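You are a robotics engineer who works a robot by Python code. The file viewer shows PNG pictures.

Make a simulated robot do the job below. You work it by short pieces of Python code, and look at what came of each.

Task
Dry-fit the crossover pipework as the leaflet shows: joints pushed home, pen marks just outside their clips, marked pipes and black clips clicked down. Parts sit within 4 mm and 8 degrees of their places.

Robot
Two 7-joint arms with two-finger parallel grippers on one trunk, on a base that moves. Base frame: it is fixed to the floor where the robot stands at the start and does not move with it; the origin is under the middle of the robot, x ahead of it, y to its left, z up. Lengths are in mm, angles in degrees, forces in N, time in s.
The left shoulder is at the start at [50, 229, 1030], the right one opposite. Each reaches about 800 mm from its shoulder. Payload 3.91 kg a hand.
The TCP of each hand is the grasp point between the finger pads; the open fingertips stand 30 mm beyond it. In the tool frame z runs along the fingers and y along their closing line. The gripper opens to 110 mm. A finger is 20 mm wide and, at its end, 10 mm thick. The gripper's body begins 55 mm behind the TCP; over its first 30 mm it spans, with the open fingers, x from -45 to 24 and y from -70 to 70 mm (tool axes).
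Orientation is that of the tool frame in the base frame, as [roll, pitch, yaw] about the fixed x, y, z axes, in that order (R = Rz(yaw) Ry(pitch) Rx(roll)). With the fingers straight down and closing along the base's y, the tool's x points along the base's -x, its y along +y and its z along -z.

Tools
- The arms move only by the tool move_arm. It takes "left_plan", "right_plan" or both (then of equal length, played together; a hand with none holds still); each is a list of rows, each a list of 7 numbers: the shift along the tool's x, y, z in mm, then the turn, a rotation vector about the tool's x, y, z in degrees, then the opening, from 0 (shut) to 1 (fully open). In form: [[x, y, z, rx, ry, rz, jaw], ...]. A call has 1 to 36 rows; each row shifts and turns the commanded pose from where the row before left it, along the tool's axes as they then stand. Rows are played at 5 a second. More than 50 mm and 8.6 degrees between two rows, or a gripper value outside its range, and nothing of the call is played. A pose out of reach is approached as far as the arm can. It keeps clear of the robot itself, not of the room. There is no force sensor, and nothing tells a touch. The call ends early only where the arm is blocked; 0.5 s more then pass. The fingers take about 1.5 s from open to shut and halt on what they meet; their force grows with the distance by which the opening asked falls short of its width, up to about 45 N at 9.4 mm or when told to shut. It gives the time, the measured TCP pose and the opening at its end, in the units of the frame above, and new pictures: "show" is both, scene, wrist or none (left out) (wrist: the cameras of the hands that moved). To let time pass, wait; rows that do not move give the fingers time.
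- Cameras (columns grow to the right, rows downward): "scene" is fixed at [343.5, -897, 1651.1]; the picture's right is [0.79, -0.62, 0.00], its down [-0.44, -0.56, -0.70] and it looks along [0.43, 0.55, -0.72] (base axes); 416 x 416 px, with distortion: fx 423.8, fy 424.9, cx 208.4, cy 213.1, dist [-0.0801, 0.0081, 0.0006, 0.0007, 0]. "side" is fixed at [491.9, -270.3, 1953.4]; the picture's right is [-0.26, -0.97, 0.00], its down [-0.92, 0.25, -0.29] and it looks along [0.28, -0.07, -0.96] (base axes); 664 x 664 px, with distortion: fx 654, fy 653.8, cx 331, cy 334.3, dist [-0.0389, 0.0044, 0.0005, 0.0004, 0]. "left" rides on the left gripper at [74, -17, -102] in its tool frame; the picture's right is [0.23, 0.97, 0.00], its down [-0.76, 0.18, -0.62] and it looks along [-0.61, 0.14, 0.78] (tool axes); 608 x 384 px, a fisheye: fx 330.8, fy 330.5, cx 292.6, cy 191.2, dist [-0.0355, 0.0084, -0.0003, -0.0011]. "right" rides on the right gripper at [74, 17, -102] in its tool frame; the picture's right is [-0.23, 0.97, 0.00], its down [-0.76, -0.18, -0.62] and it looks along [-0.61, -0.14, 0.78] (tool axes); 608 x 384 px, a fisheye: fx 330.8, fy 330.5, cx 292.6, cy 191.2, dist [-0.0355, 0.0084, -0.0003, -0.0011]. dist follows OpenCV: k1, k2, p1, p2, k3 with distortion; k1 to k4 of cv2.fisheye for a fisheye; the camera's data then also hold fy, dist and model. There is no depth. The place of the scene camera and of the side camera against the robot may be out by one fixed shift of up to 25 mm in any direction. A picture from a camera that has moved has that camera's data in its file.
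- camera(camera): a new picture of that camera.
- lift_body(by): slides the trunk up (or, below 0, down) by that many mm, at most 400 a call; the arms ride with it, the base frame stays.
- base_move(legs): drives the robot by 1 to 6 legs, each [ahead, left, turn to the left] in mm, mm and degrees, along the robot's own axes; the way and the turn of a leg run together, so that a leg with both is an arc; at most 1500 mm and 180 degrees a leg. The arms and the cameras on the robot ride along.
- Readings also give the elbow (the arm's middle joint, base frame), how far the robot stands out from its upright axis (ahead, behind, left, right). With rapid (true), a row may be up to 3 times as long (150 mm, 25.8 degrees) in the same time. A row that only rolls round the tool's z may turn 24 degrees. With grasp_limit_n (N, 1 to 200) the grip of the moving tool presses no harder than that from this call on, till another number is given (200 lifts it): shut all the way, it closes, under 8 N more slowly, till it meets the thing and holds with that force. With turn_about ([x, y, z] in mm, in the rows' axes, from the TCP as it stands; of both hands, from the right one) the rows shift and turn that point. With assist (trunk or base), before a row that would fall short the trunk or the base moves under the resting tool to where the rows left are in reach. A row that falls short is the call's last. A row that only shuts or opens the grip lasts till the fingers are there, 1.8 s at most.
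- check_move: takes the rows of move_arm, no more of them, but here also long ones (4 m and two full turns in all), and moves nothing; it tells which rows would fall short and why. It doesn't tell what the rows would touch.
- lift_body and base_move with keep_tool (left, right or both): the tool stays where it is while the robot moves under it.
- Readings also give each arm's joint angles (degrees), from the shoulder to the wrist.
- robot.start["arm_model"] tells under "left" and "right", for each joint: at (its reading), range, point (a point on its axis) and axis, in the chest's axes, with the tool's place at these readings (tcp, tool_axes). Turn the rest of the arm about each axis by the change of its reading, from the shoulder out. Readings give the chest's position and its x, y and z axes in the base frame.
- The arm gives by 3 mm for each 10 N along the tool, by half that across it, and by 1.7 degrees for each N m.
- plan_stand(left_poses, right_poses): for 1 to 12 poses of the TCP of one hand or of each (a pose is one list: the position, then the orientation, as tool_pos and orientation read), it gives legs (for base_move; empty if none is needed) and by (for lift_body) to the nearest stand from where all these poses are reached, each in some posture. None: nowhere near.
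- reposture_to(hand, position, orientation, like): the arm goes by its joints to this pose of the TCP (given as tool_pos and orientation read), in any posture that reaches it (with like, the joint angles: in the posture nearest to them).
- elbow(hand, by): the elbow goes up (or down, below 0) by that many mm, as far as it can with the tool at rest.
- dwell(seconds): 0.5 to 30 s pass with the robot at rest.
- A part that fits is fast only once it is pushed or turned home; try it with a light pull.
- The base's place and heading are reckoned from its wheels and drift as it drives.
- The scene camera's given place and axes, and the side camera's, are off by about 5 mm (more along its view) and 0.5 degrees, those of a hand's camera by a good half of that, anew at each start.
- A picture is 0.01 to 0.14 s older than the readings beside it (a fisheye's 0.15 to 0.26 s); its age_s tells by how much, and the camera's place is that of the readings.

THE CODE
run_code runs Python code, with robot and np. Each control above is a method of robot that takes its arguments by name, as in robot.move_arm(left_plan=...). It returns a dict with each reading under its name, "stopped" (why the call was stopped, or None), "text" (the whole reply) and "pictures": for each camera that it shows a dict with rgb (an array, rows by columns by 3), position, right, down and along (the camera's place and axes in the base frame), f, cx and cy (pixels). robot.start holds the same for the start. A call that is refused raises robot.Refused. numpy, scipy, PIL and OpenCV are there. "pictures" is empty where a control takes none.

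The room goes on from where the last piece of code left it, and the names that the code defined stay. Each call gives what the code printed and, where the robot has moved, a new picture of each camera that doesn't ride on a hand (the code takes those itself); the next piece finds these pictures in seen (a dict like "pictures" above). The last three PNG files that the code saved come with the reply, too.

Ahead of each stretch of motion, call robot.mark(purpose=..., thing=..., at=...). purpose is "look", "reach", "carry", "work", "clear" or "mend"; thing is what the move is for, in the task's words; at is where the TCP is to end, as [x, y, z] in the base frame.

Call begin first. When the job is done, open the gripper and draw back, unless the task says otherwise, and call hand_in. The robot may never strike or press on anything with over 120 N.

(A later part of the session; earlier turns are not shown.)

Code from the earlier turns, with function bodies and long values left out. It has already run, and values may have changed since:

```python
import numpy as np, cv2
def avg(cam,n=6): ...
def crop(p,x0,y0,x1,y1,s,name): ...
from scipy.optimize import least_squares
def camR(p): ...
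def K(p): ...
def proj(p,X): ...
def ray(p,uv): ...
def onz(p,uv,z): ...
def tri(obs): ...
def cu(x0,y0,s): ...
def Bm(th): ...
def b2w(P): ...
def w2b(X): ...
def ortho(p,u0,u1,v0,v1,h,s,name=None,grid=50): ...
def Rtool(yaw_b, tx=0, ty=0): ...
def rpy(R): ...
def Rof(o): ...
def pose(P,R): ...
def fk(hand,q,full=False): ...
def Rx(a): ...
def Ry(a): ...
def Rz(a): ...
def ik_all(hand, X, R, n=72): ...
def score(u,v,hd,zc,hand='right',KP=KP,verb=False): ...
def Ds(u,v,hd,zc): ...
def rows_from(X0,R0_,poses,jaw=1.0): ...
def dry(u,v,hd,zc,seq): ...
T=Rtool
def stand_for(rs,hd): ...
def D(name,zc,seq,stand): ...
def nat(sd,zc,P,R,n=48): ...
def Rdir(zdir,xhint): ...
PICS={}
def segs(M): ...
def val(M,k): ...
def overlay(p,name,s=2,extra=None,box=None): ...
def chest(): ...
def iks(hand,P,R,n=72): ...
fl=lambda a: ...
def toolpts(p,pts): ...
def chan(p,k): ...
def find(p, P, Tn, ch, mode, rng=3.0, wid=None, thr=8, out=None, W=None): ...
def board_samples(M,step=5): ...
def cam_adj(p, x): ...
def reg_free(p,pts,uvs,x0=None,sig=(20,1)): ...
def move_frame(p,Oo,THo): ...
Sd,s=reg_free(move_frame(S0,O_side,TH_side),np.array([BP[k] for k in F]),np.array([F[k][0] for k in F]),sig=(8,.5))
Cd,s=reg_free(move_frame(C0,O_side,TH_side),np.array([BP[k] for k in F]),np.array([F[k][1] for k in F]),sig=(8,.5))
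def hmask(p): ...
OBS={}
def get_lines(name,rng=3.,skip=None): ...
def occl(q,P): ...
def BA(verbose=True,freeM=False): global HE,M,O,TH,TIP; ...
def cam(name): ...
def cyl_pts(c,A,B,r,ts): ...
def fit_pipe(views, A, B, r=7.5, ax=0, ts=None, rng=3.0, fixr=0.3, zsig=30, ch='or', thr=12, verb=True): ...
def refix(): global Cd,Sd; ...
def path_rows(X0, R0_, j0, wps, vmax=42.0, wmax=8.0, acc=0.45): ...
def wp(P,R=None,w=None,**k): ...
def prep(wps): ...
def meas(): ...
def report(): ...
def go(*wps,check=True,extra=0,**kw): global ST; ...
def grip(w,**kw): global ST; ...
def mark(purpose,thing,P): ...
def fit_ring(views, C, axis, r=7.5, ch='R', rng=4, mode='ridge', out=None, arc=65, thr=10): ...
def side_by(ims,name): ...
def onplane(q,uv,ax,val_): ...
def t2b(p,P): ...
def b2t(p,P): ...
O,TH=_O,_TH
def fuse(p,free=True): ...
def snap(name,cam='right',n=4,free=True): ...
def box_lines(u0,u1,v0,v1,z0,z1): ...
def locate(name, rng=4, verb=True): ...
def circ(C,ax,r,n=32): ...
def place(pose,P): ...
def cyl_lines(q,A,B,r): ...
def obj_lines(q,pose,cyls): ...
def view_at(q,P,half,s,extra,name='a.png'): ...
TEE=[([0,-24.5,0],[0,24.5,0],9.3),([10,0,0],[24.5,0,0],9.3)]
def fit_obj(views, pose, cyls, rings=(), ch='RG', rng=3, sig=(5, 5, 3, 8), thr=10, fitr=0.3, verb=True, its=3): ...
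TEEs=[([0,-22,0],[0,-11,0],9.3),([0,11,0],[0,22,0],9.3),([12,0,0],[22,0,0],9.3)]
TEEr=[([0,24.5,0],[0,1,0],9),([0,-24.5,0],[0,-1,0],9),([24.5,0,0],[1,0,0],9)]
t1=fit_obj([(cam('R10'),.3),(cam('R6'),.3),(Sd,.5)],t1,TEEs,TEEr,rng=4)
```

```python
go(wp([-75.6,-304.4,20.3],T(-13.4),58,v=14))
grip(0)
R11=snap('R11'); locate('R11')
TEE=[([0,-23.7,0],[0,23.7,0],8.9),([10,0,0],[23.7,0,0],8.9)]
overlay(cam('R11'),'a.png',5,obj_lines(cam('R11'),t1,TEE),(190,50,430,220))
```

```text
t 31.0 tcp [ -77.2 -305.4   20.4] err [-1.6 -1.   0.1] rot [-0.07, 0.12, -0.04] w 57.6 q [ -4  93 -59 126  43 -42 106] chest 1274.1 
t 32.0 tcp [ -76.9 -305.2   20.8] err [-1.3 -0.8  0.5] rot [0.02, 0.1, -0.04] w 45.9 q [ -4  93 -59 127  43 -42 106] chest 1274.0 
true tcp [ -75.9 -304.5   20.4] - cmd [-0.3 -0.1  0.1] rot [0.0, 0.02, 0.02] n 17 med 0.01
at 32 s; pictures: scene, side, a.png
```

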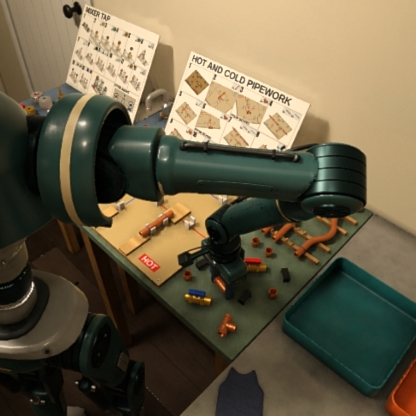

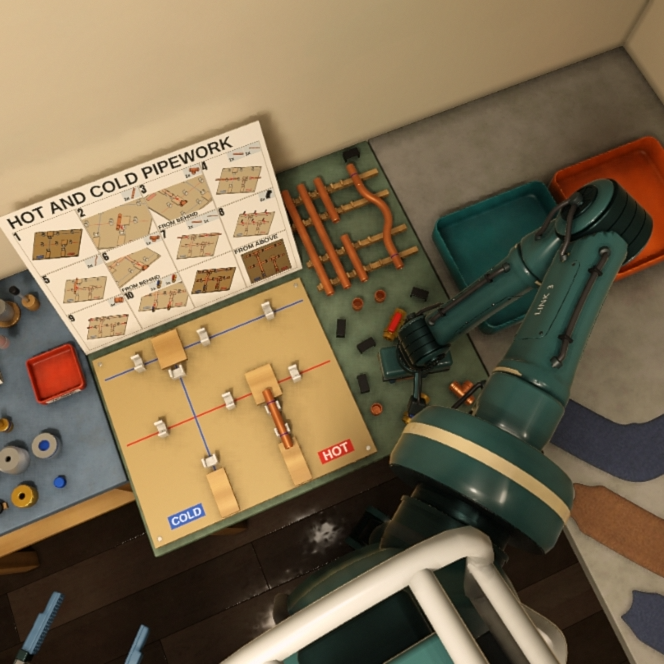

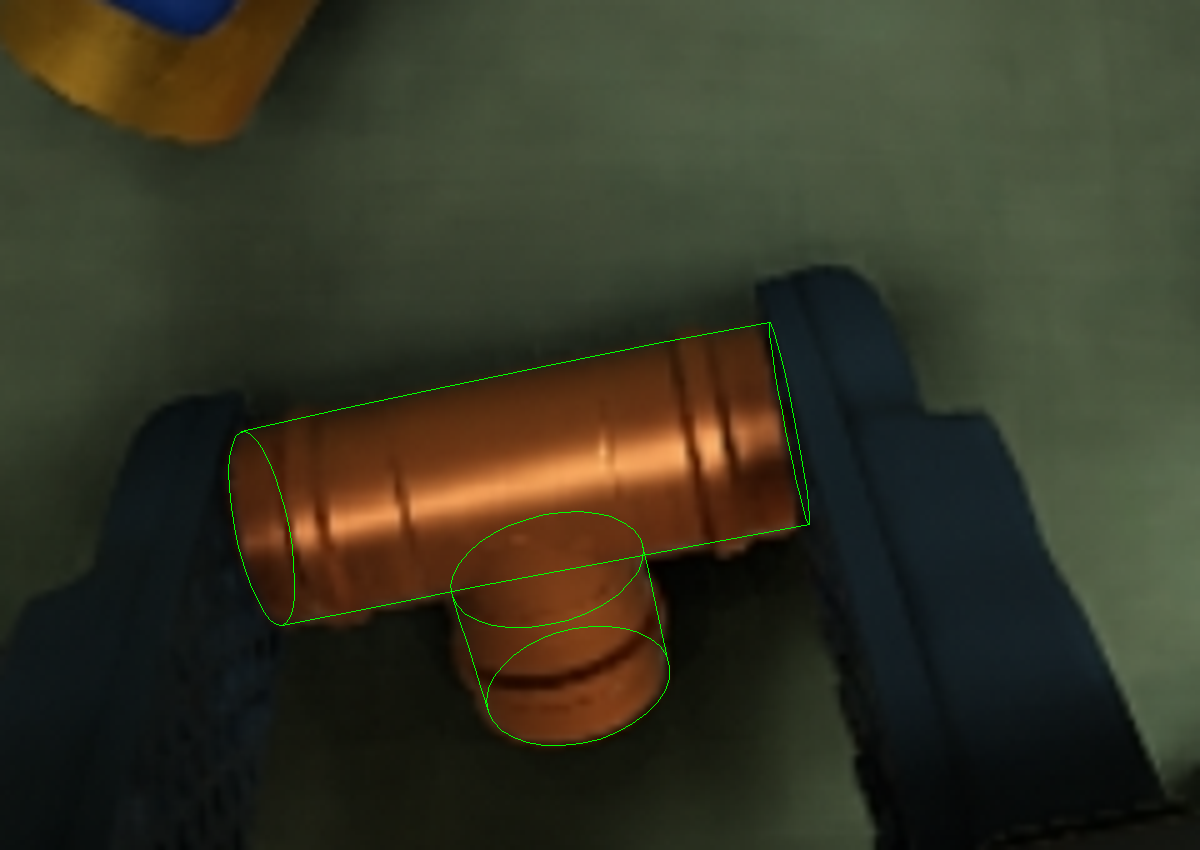

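```python
mark('carry','tee',[22,-64.6,41.5])
go(wp([-75.6,-304.4,85],T(-13.4),b=30,v=25),wp([-10,-200,92],T(85),b=40),wp([26,-64.6,80],T(180)))
R12=snap('R12'); print(get_lines('R12',4),get_lines('R10',3)); OBS['R1']['off']=False; BA(1); print(get_lines('R12',2)); BA(2)
crop(R12,0,0,608,260,2.4,'a.png')
```

```text
t 38.0 tcp [ 24.9 -65.   80.3] err [-1.1 -0.4  0.3] rot [-0.0, -0.0, 0.06] w 45.9 q [ 35  51 -54 109  57 -90 -97] chest 1274.0 
69 28
O [ 760.8  -160.26  830.02] th 8.652 sd [0.38 0.32 0.91 0.1 ]
HE [-0.07  0.85  1.81 -0.33 -0.01  0.04] sd [0.33 0.5  0.86 0.07 0.09 0.08] tip [55.8  29.97] M {'uc': np.float64(124.38), 'vc': np.float64(64.7), 'vh': np.float64(-64.7)} sc 1.0014
69
O [ 760.79 -160.24  830.02] th 8.652 sd [0.38 0.32 0.91 0.1 ]
HE [-0.06  0.85  1.79 -0.33 -0.01  0.04] sd [0.33 0.5  0.86 0.07 0.09 0.08] tip [55.81 29.97] M {'uc': np.float64(124.38), 'vc': np.float64(64.71), 'vh': np.float64(-64.71)} sc 1.0014
{'R1': (132, 0.03), ('R1', (124.3, -188.8, 0)): [0.5, 0.7], ('R1', (0, -188.8, 0)): [0.2, 0.2], ('R1', (0, 188.8, 0)): [0.4, 0.3], ('R1', (155.3, -187.8, 0)): [-0.4, 0.3], ('R1', (-166, 187.8, 0)): [0.1, 0.5], ('R1', (0, 64.6, 0)): [-0.9, 0.4], 'R2': (24, 0.05), ('R2', (124.3, -188.8, 0)): [0.0, 0.4], ('R2', (155.3, -187.8, 0.5)): [0.3, -0.5], ('R2', (167.3, -199.8, 0)): [-0.3, -0.3], 'R6': (80, 0.04), 'R7': (64, 0.02), 'R12': (69, 0.03), 'R10': (28, 0.01), 'tips': [[-0.7, 0.4], [0.7, 1.6], [-1.0, -0.3], [-0.3, -1.0]]}
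[[ 0.12  0.02  0.1  -0.03  0.04  0.04]
 [ 0.04  0.13  0.11 -0.03  0.01 -0.02]
 [-0.21  0.04  0.1  -0.02 -0.02 -0.03]
 [ 0.2  -0.26 -0.17  0.04  0.04 -0.03]
 [ 0.17  0.1  -0.25  0.02 -0.02  0.21]
 [-0.02 -0.1   0.06  0.02 -0.02 -0.02]]
at 38 s; pictures: scene, side, a.png
```

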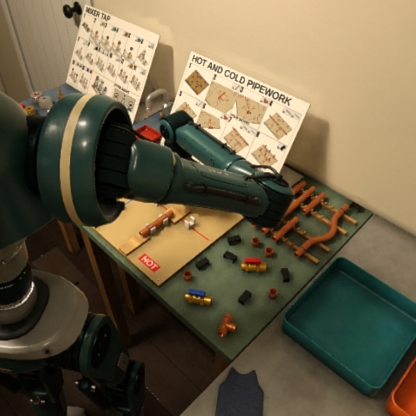

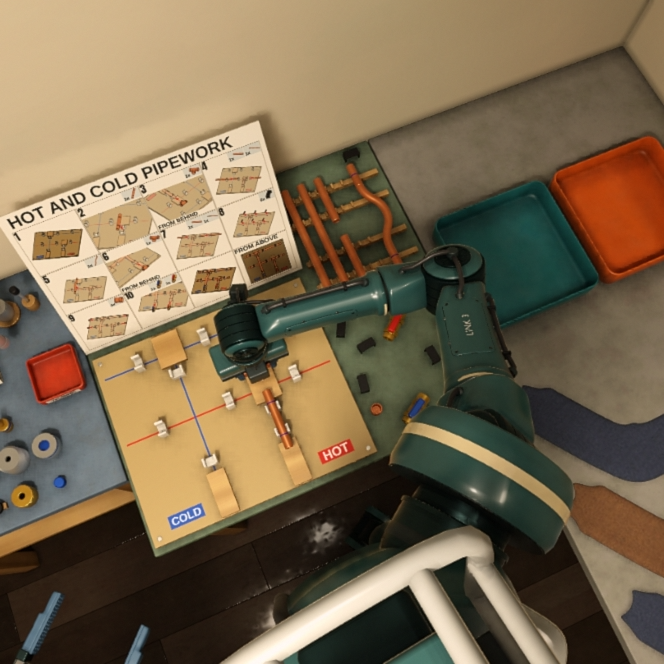

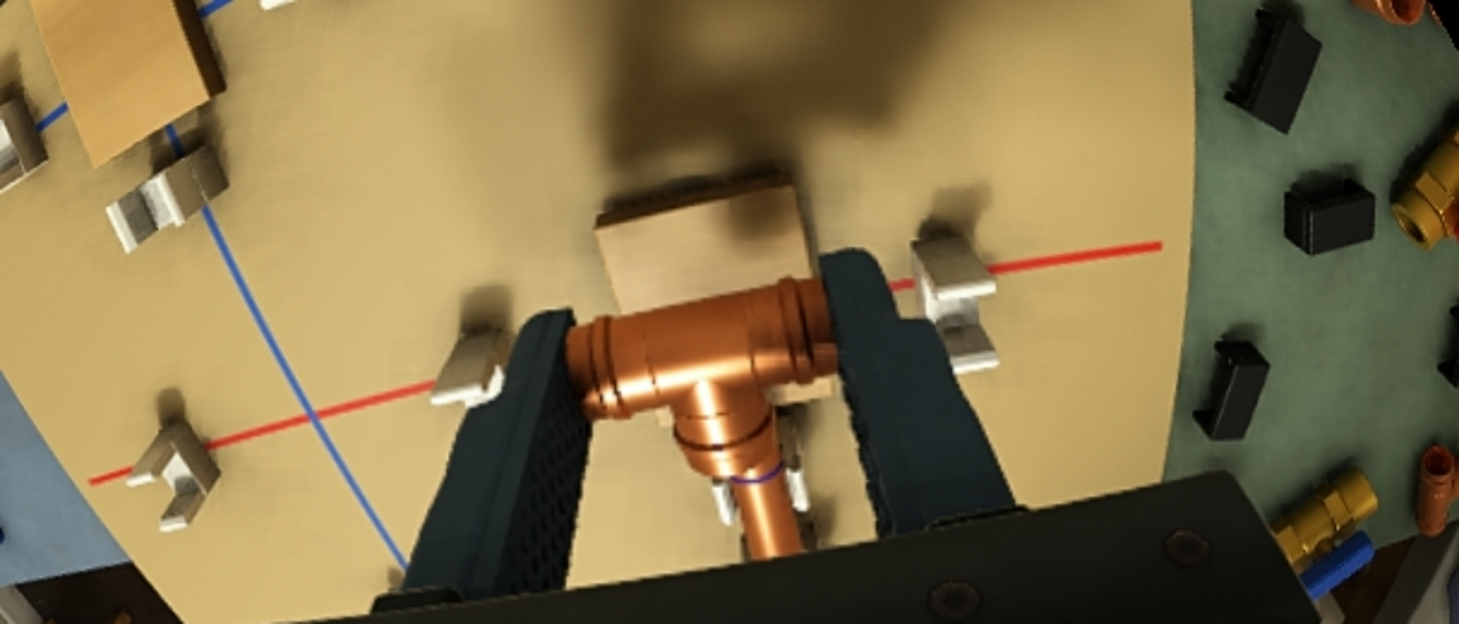

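```python
q=cam('R12'); k24=cu(0,0,2.4)
pb=onplane(q,[k24(225,91)],2,0); print(pb, onplane(q,[k24(208,97)],1,pb[0,1]))
pb=onplane(q,[k24(598,214),k24(790,172)],2,0); print(pb, onplane(q,[k24(595,230),k24(795,184)],0,pb[:,0].mean()))
go(wp([21,-64.7,52],b=6,v=14),wp([20,-64.7,41.4],v=8))
R13=snap('R13'); locate('R13')
q=cam('R13'); tin=np.r_[w2b(R13['Xt']+R13['Rt']@[-.3,0,22.5]),180]; print(tin)
overlay(q,'a.png',6,obj_lines(q,tin,TEE)+cyl_lines(q,[-8.5,-64.7,18.8],[-32,-64.7,18.8],7.5),(200,90,410,240))
L4=snap('L4','left'); crop(L4,240,55,380,150,8,'b.png')
```

```text
[[101.5  42.4   0. ]] [[102.2  42.4   8.2]]
[[ 36.2 -41.4   0. ]
 [ 36.1 -89.    0. ]] [[ 36.1 -42.   10.8]
 [ 36.1 -89.2   9.4]]
t 39.2 tcp [ 18.8 -64.   42.7] err [-1.2  0.7  1.3] rot [-0.1, 0.0, -0.04] w 45.9 q [ 32  49 -56 105  53 -85 -98] chest 1274.1 
true tcp [ 20.2 -65.1  41.9] - cmd [ 0.2 -0.4  0.5] rot [-0.11, -0.16, 0.02] n 65 med 0.01
[ 20.  -65.1  19.4 180. ]
at 39 s; pictures: scene, side, a.png, b.png
```

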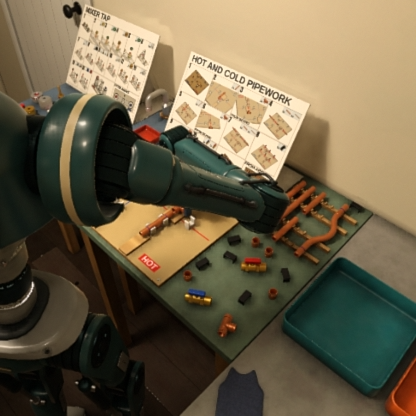

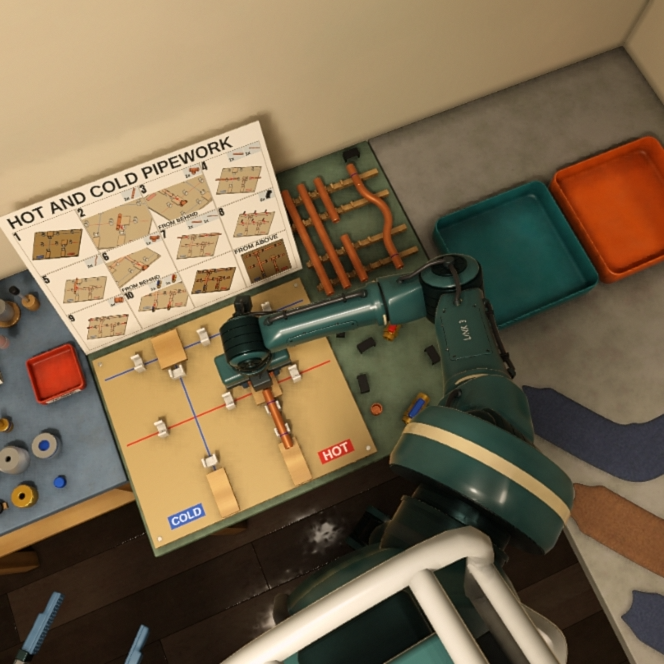

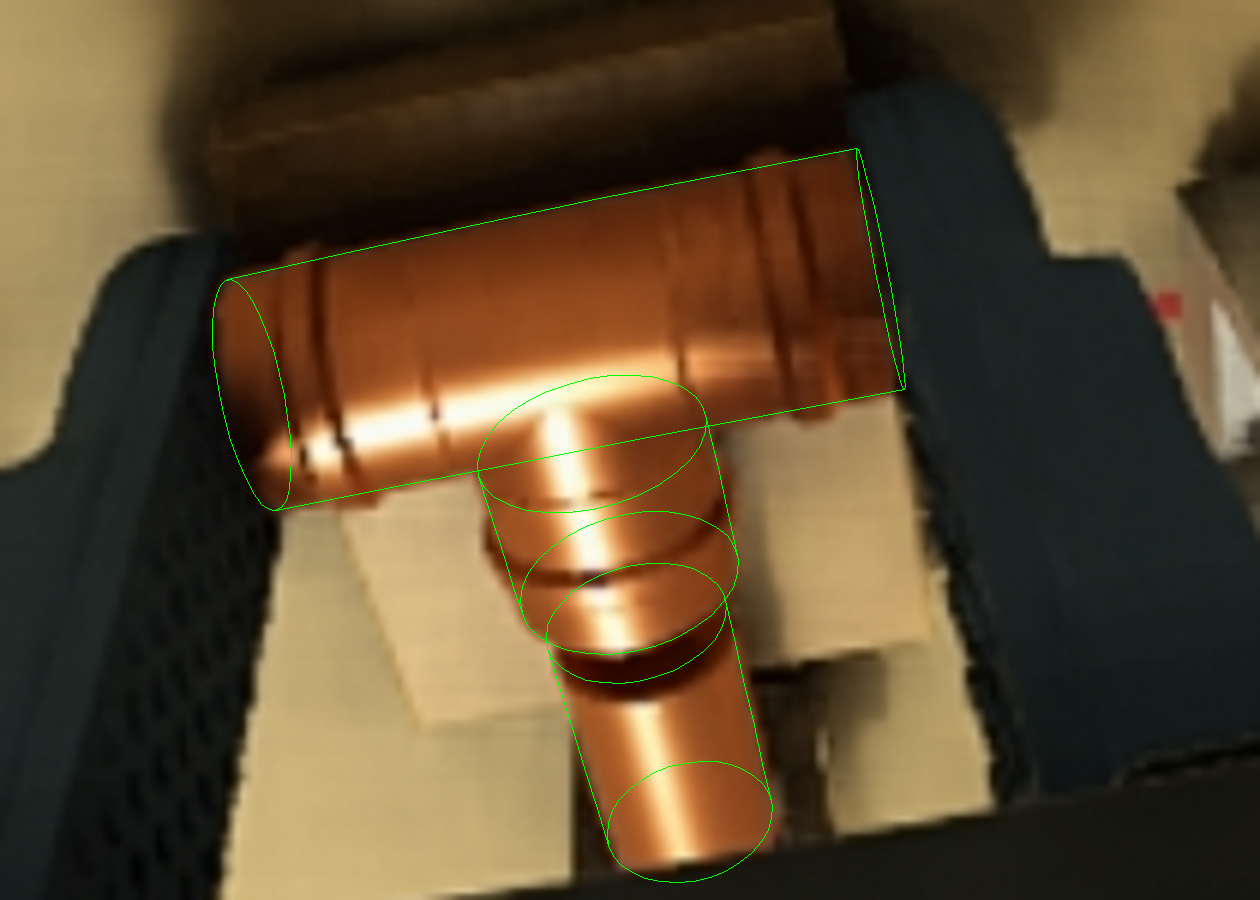

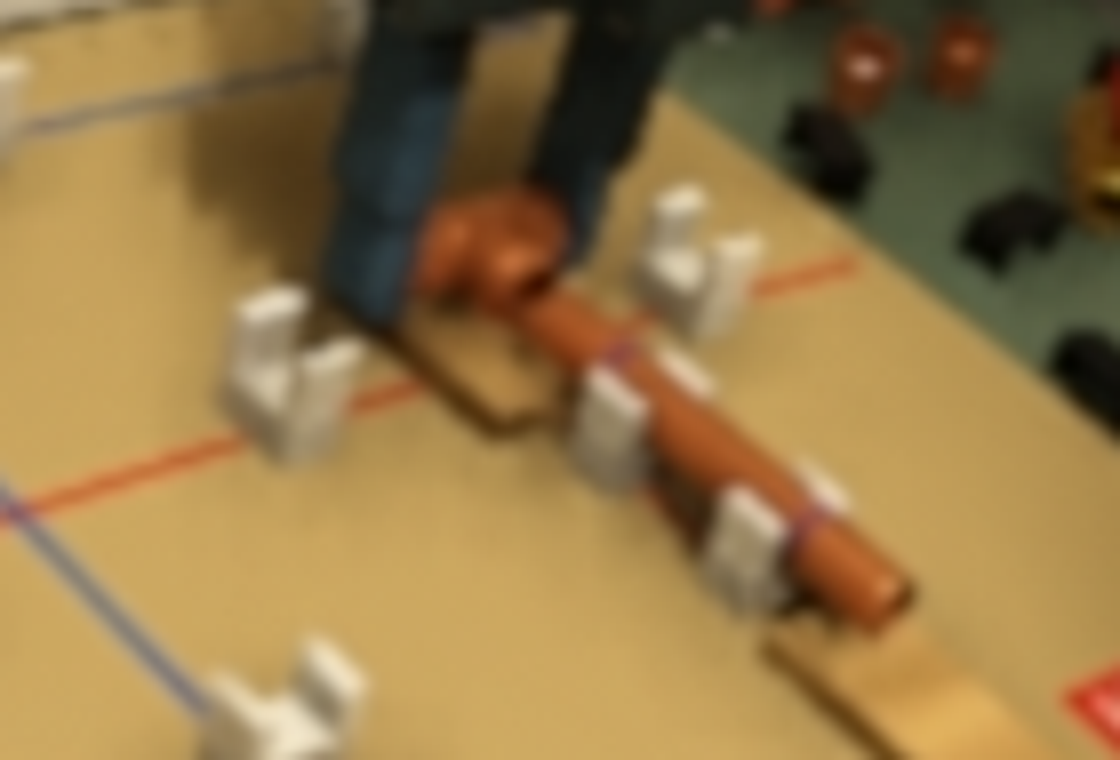

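```python
mark('work','tee',[0,-64.7,41.5])
go(wp([-4.5,-64.6,41.4],v=6))
R14=snap('R14',free=False); locate('R14')
q=cam('R14'); tin=np.r_[w2b(R14['Xt']+R14['Rt']@[-.3,0,22.5]),180]; print(tin)
overlay(q,'a.png',6,obj_lines(q,tin,TEE),(200,90,410,240))
L4=snap('L4','left'); crop(L4,240,55,380,150,8,'b.png')
```

```text
t 40.5 tcp [ -1.4 -65.2  42.1] err [ 3.1 -0.6  0.7] rot [-0.1, -0.6, -0.24] w 45.9 q [ 31  49 -57 109  51 -86 -94] chest 1274.5 
true tcp [ -0.6 -65.   41.8] - cmd [ 3.9 -0.4  0.4] rot [-0.0, -0.52, -0.11] n 66 med 0.01
[ -0.7 -65.   19.3 180. ]
at 41 s; pictures: scene, side, a.png, b.png
```

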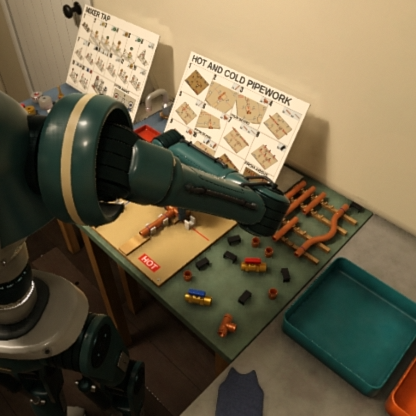

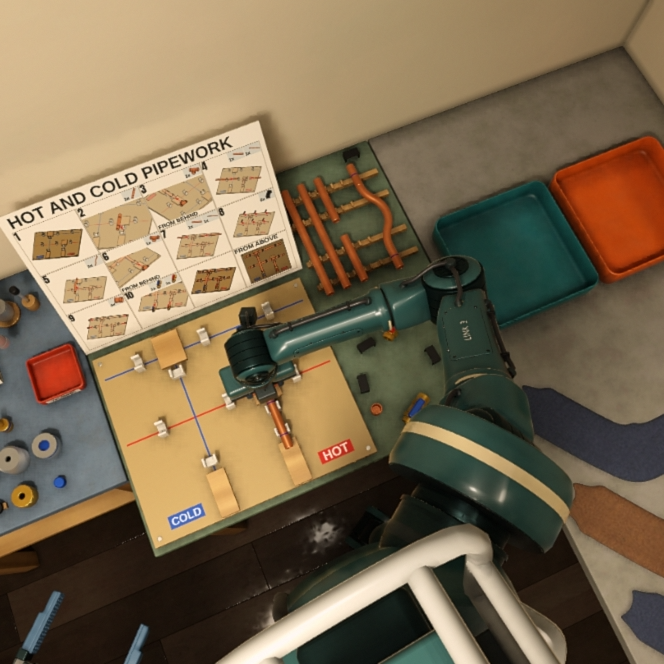

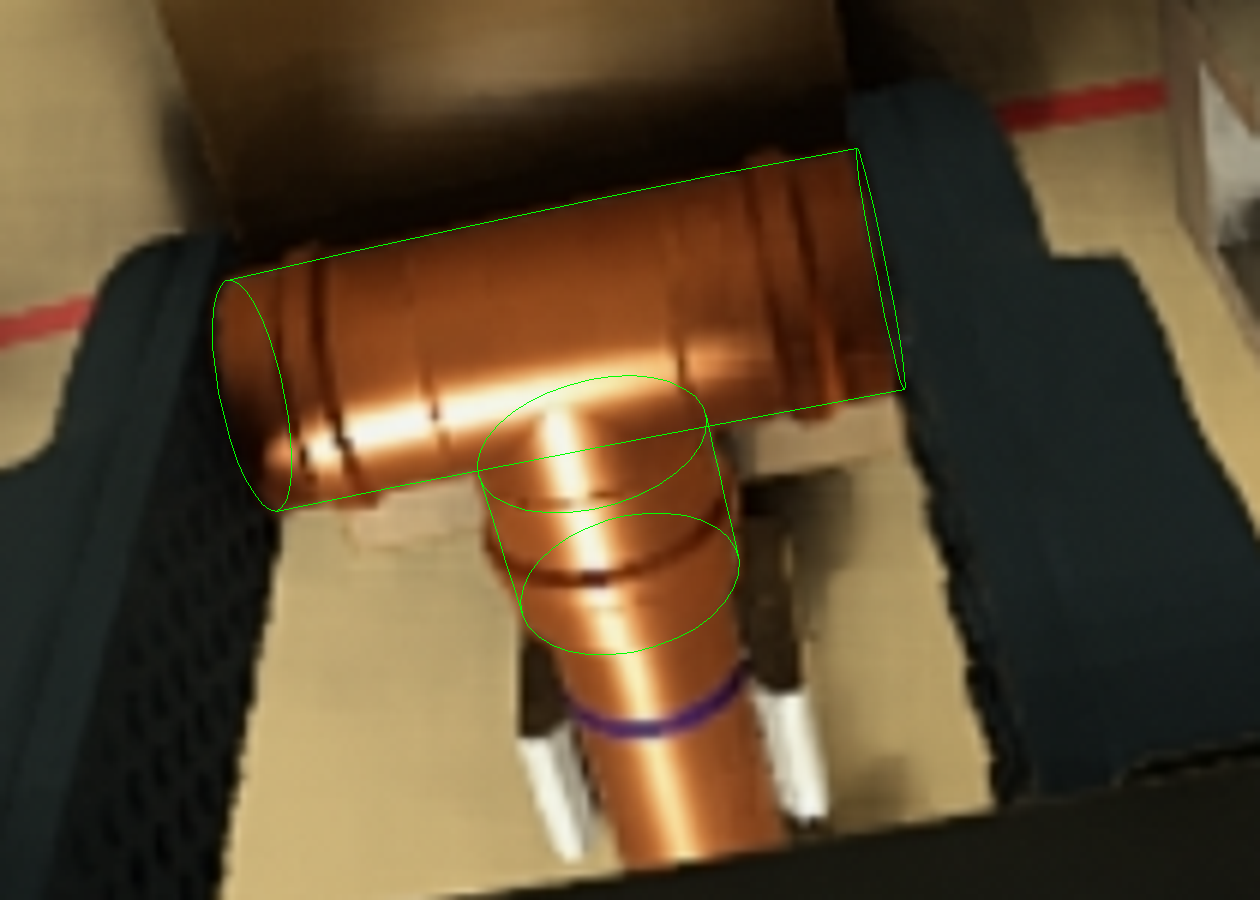

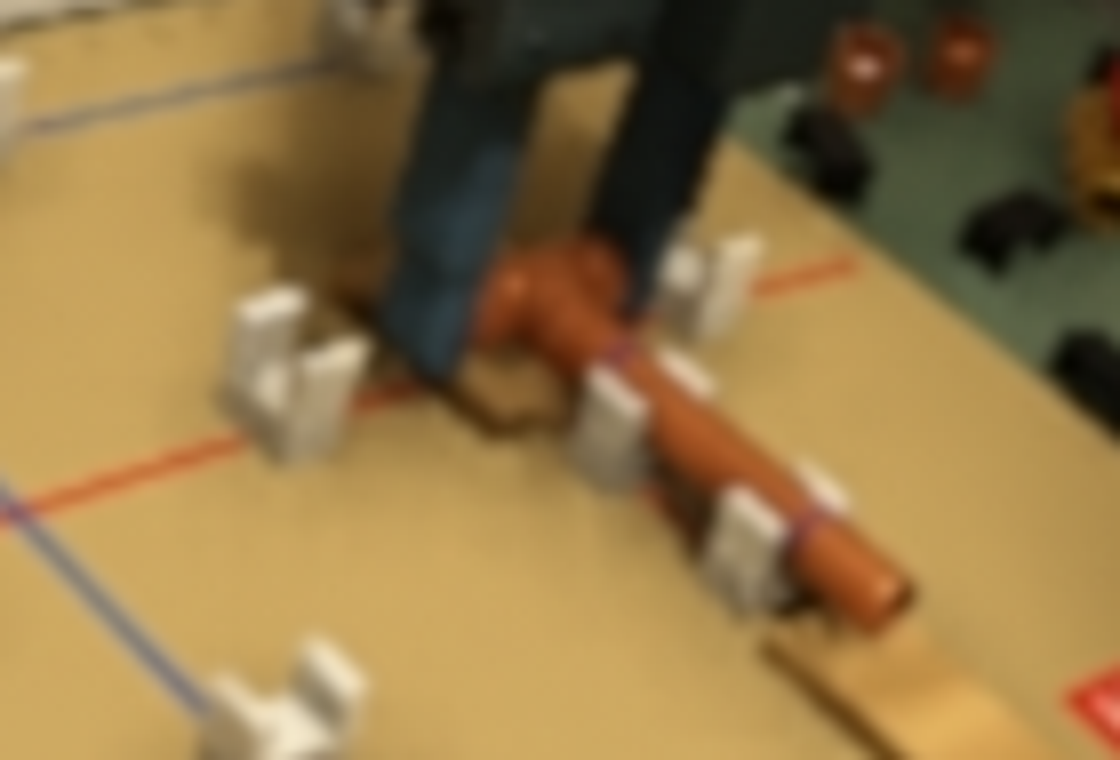

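```python
go(wp([1.2,-64.6,41.6],v=6))
R15=snap('R15',free=False); locate('R15')
print(-32+fit_ring([cam('R14'),cam('R15')],[-32,-64.8,19],[1,0,0]))
```

```text
t 41.3 tcp [ -0.3 -64.7  43.1] err [-1.5 -0.1  1.5] rot [-0.0, -0.1, -0.04] w 45.9 q [ 31  49 -57 108  52 -86 -95] chest 1274.3 
true tcp [ -0.2 -65.2  42.1] - cmd [-1.4 -0.6  0.5] rot [-0.1, -0.17, -0.01] n 66 med 0.02
[-34.  -34.1]
at 41 s; pictures: scene, side
```

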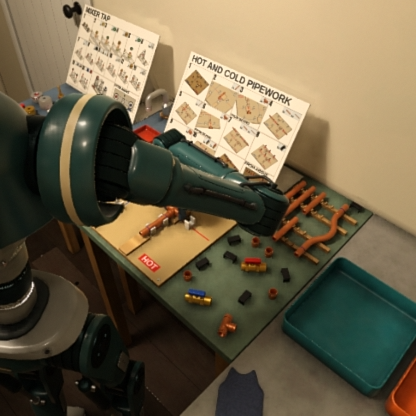

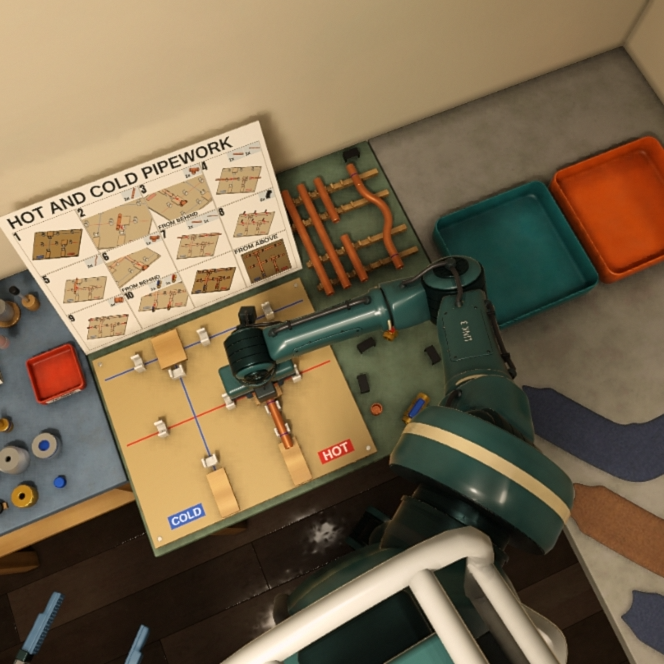

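```python
refix()
for n in('R2','R3','R4','R5'): PICS[n]['mask']=hmask(PICS[n]); PICS[n].setdefault('e',np.zeros(6))
def end_fit(views,C,axis,sgn,r=7.3,rng=5):
    # far-side outline of a pipe's end against the ground; returns shift along axis
    out=[]
    for q in views:
        C_=np.array(C,float); ax=np.array(axis,float)*sgn; c=w2b(q['position']); d=c-C_; s=np.sign(d@ax); d-=ax*(d@ax); d/=np.linalg.norm(d); e=np.cross(ax,d); an=np.radians(np.linspace(-55,55,11))
        rad=-s*np.outer(np.cos(an),d)+np.outer(np.sin(an),e); Tn=(s*np.outer(np.sin(an),d)+np.outer(np.cos(an),e))@Bm(TH).T
        i,uv,n=find(q,b2w(C_+r*rad),Tn,'RG','edge',rng,thr=10,out=np.tile(Bm(TH)@ax,(11,1)))
        if len(i)<4: out.append(np.nan); continue
        out.append(least_squares(lambda x:((proj(q,b2w(C_+np.array(axis)*x[0]+r*rad[i]))-uv)*n).sum(1)/.3,[0.],loss='soft_l1').x[0])
    return np.array(out)
V3=[cam('R2'),cam('R3'),cam('R4')]
for nm,v,u0,u1 in [('marked',-339.5,109,214),('short1',-308,112,210),('long2',-274.5,112,342),('long1',-241,112,342),('short2',-308,245,342)]:
    print(nm,end=' '); a,b=fit_pipe([(q,.3) for q in V3]+[(Sd,.6)],[u0+5,v,8],[u1-5,v,8],ch='RG',r=7.25,zsig=2,rng=4)
    print('   ends',u0+end_fit(V3+[Sd],[u0,a[1],a[2]],[1,0,0],-1),u1+end_fit(V3+[Sd],[u1,b[1],b[2]],[1,0,0],1))
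```

```text
marked [ 114.   -339.71   -5.47] [ 209.   -340.06   -5.5 ] r 7.76 n [46, 41, 24, 48] med 1.12
   ends [109.  109.2 109.9 111.9] [  nan   nan   nan 217.9]
short1 [ 117.   -307.06    8.  ] [ 205.   -307.55    7.93] r 7.34 n [48, 29, 0, 48] med 0.64
   ends [112.3 112.8 113.2 112.6] [207.5   nan   nan 207.4]
long2 [ 117.   -272.67    7.94] [ 337.   -272.99    7.8 ] r 7.34 n [37, 27, 0, 48] med 0.56
   ends [112.4   nan 113.2 113. ] [  nan   nan   nan 337.3]
long1 [ 117.   -239.68    7.79] [ 337.   -239.62    7.79] r 7.39 n [19, 27, 0, 48] med 0.25
   ends [112.5   nan 113.2 112.8] [  nan   nan   nan 337.1]
short2 [ 250.   -307.54    5.59] [ 337.   -307.44    5.61] r 7.29 n [23, 0, 0, 48] med 0.28
   ends [244.1   nan   nan 243.6] [  nan   nan   nan 338.3]
at 41 s; pictures: none, as the robot has not moved
```

```python
mark('clear','tee',[0,-64.8,85])
go(wp([0,-64.9,42],w=54,v=6),extra=1)
mark('reach','short pipe for the hot main',[200,-307.3,30])
go(wp([0,-64.9,95],b=30,v=25),wp([195,-300,95],w=24,b=20),wp([200.5,-307.3,64]))
R16=snap('R16'); locate('R16'); q=cam('R16')
a,b=fit_pipe([(q,.3),(cam('R3'),.3)],[150,-307.3,8],[203,-307.3,8],ch='RG',r=7.25,zsig=1,rng=4); print(207.5+end_fit([q],[207.5,b[1],b[2]],[1,0,0],1))
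overlay(q,'a.png',3,cyl_lines(q,[112.5,a[1],a[2]],[207.5,b[1],b[2]],7.5)+box_lines(190.5,210.5,-329.3,-319.3,-1,5)+box_lines(190.5,210.5,-295.3,-285.3,-1,5),(80,0,530,260))
```

```text
t 42.0 tcp [ -1.1 -65.1  42.2] err [-1.1 -0.2  0.2] rot [-0.0, -0.1, -0.04] w 53.7 q [ 31  49 -57 109  52 -86 -95] chest 1274.3 
t 45.1 tcp [ 199.  -306.7   63.9] err [-1.5  0.6 -0.1] rot [-0.1, -0.1, 0.06] w 24.2 q [  29   72  -46   74   78  -71 -147] chest 1274.3 
true tcp [ 200.3 -307.5   63.5] - cmd [-0.2 -0.2 -0.5] rot [-0.07, -0.13, 0.16] n 57 med 0.03
[ 150.   -307.09    7.91] [ 203.   -307.38    7.97] r 7.4 n [37, 19] med 0.55
[208.4]
at 45 s; pictures: scene, side, a.png
```

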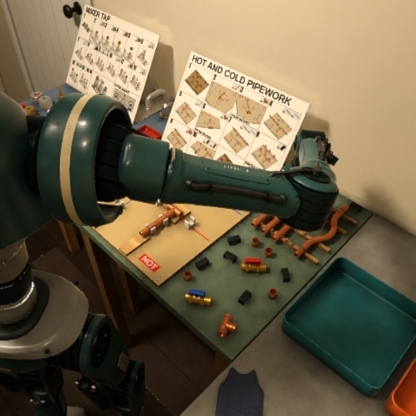

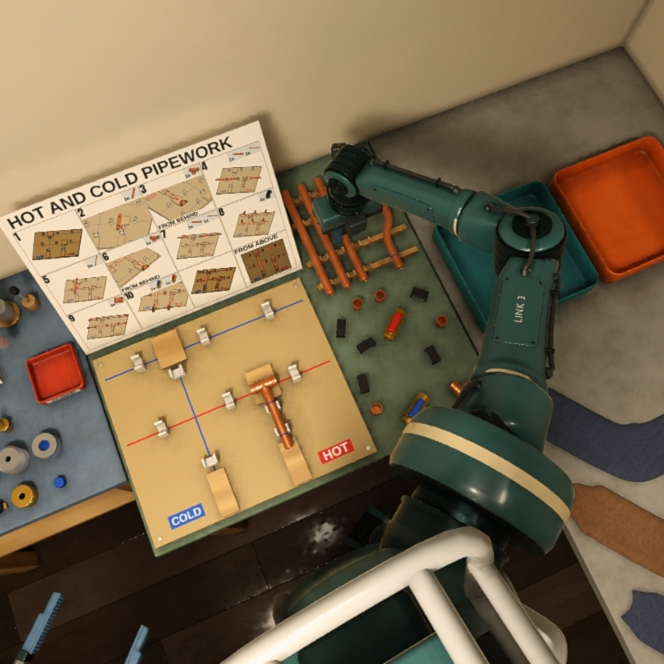

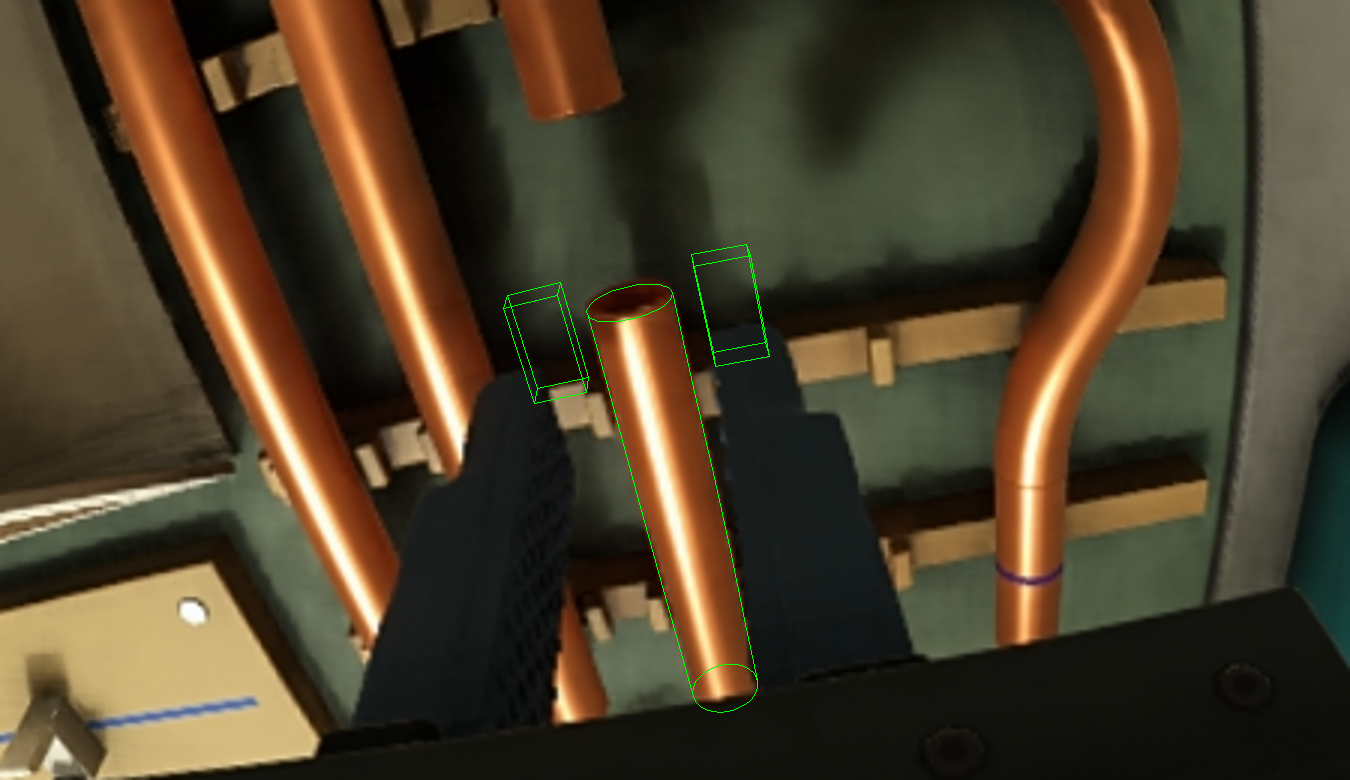

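```python
go(wp([200.8,-307.4,30],v=12))
grip(0)
R17=snap('R17'); locate('R17')
mark('carry','short pipe for the hot main',[0,-181,41])
go(wp([200.8,-307.4,90],b=35,v=25),wp([0,-182,90],T(90),b=15),wp([0,-182,62],v=15))
R18=snap('R18'); print(get_lines('R18',3)); q=cam('R18')
crop(R18,0,0,608,260,2.4,'a.png')
```

```text
t 46.3 tcp [ 200.9 -306.6   29.9] err [ 0.1  0.8 -0.1] rot [-0.1, -0.1, 0.06] w 24.2 q [  28   68  -46   69   76  -68 -149] chest 1274.3 
t 47.0 tcp [ 201.  -306.5   29.3] err [ 0.2  0.9 -0.7] rot [0.0, -0.1, 0.06] w 13.4 q [  28   68  -46   69   76  -68 -149] chest 1274.3 
true tcp [ 201.2 -307.5   29.3] - cmd [ 0.4 -0.1 -0.7] rot [-0.01, -0.14, 0.13] n 39 med 0.03
t 50.6 tcp [   0.1 -181.8   62.8] err [0.1 0.2 0.8] rot [0.2, 0.2, 0.25] w 13.5 q [ 18  73 -50 121  59 -73 -10] chest 1273.1 
20
at 51 s; pictures: scene, side, a.png
```

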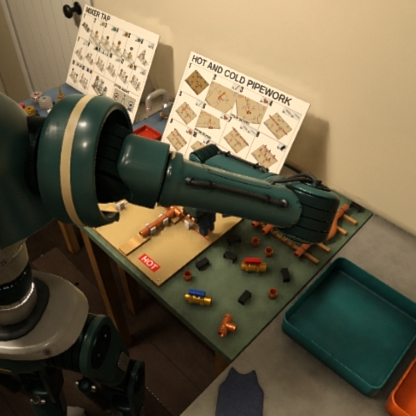

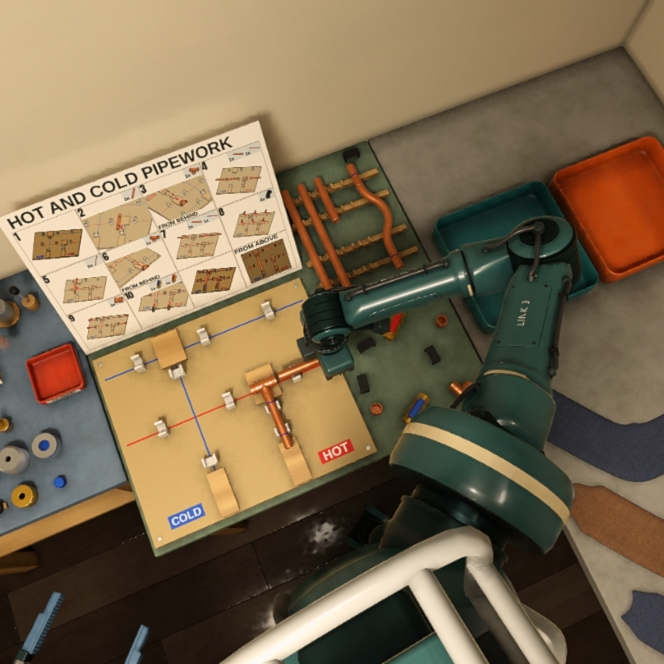

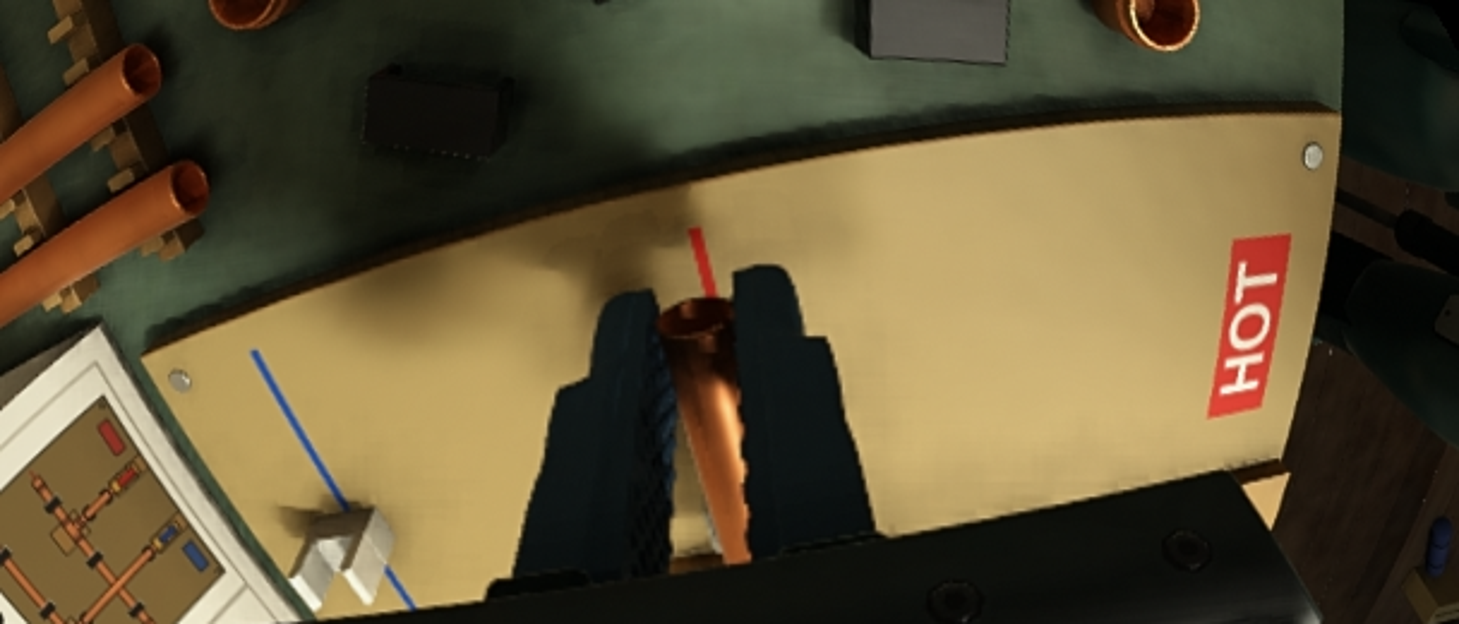

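```python
OBS.pop('R18'); locate('R18')
go(wp([0,-182,41.0],v=8))
R19=snap('R19',free=False); locate('R19')
side_by([crop(R17,240,100,340,240,4,'a.png'),crop(R18,240,100,340,240,4,'a.png'),crop(R19,240,100,340,240,4,'a.png')],'a.png')
L4=snap('L4','left'); crop(L4,260,55,380,140,9,'b.png')
S2=snap('S2','side'); S2d=dict(Sd); S2d['rgb']=S2['rgb']; S2d.pop('_ch',None); ortho(S2d,-40,40,-190,-20,19,7,'c.png',10)
```

```text
true tcp [  -0.5 -183.1   64.2] - cmd [-0.5 -1.1  2.2] rot [0.12, 0.04, 0.21] n 20 med 0.03
t 51.6 tcp [  -1.2 -180.8   41.5] err [-1.2  1.2  0.5] rot [0.4, 0.1, 0.25] w 13.5 q [ 16  71 -51 118  57 -71 -10] chest 1273.1 
true tcp [  -0.3 -181.1   42.3] - cmd [-0.3  0.9  1.3] rot [0.36, 0.01, 0.34] n 13 med 0.04
at 52 s; pictures: scene, side, a.png, b.png, c.png
```

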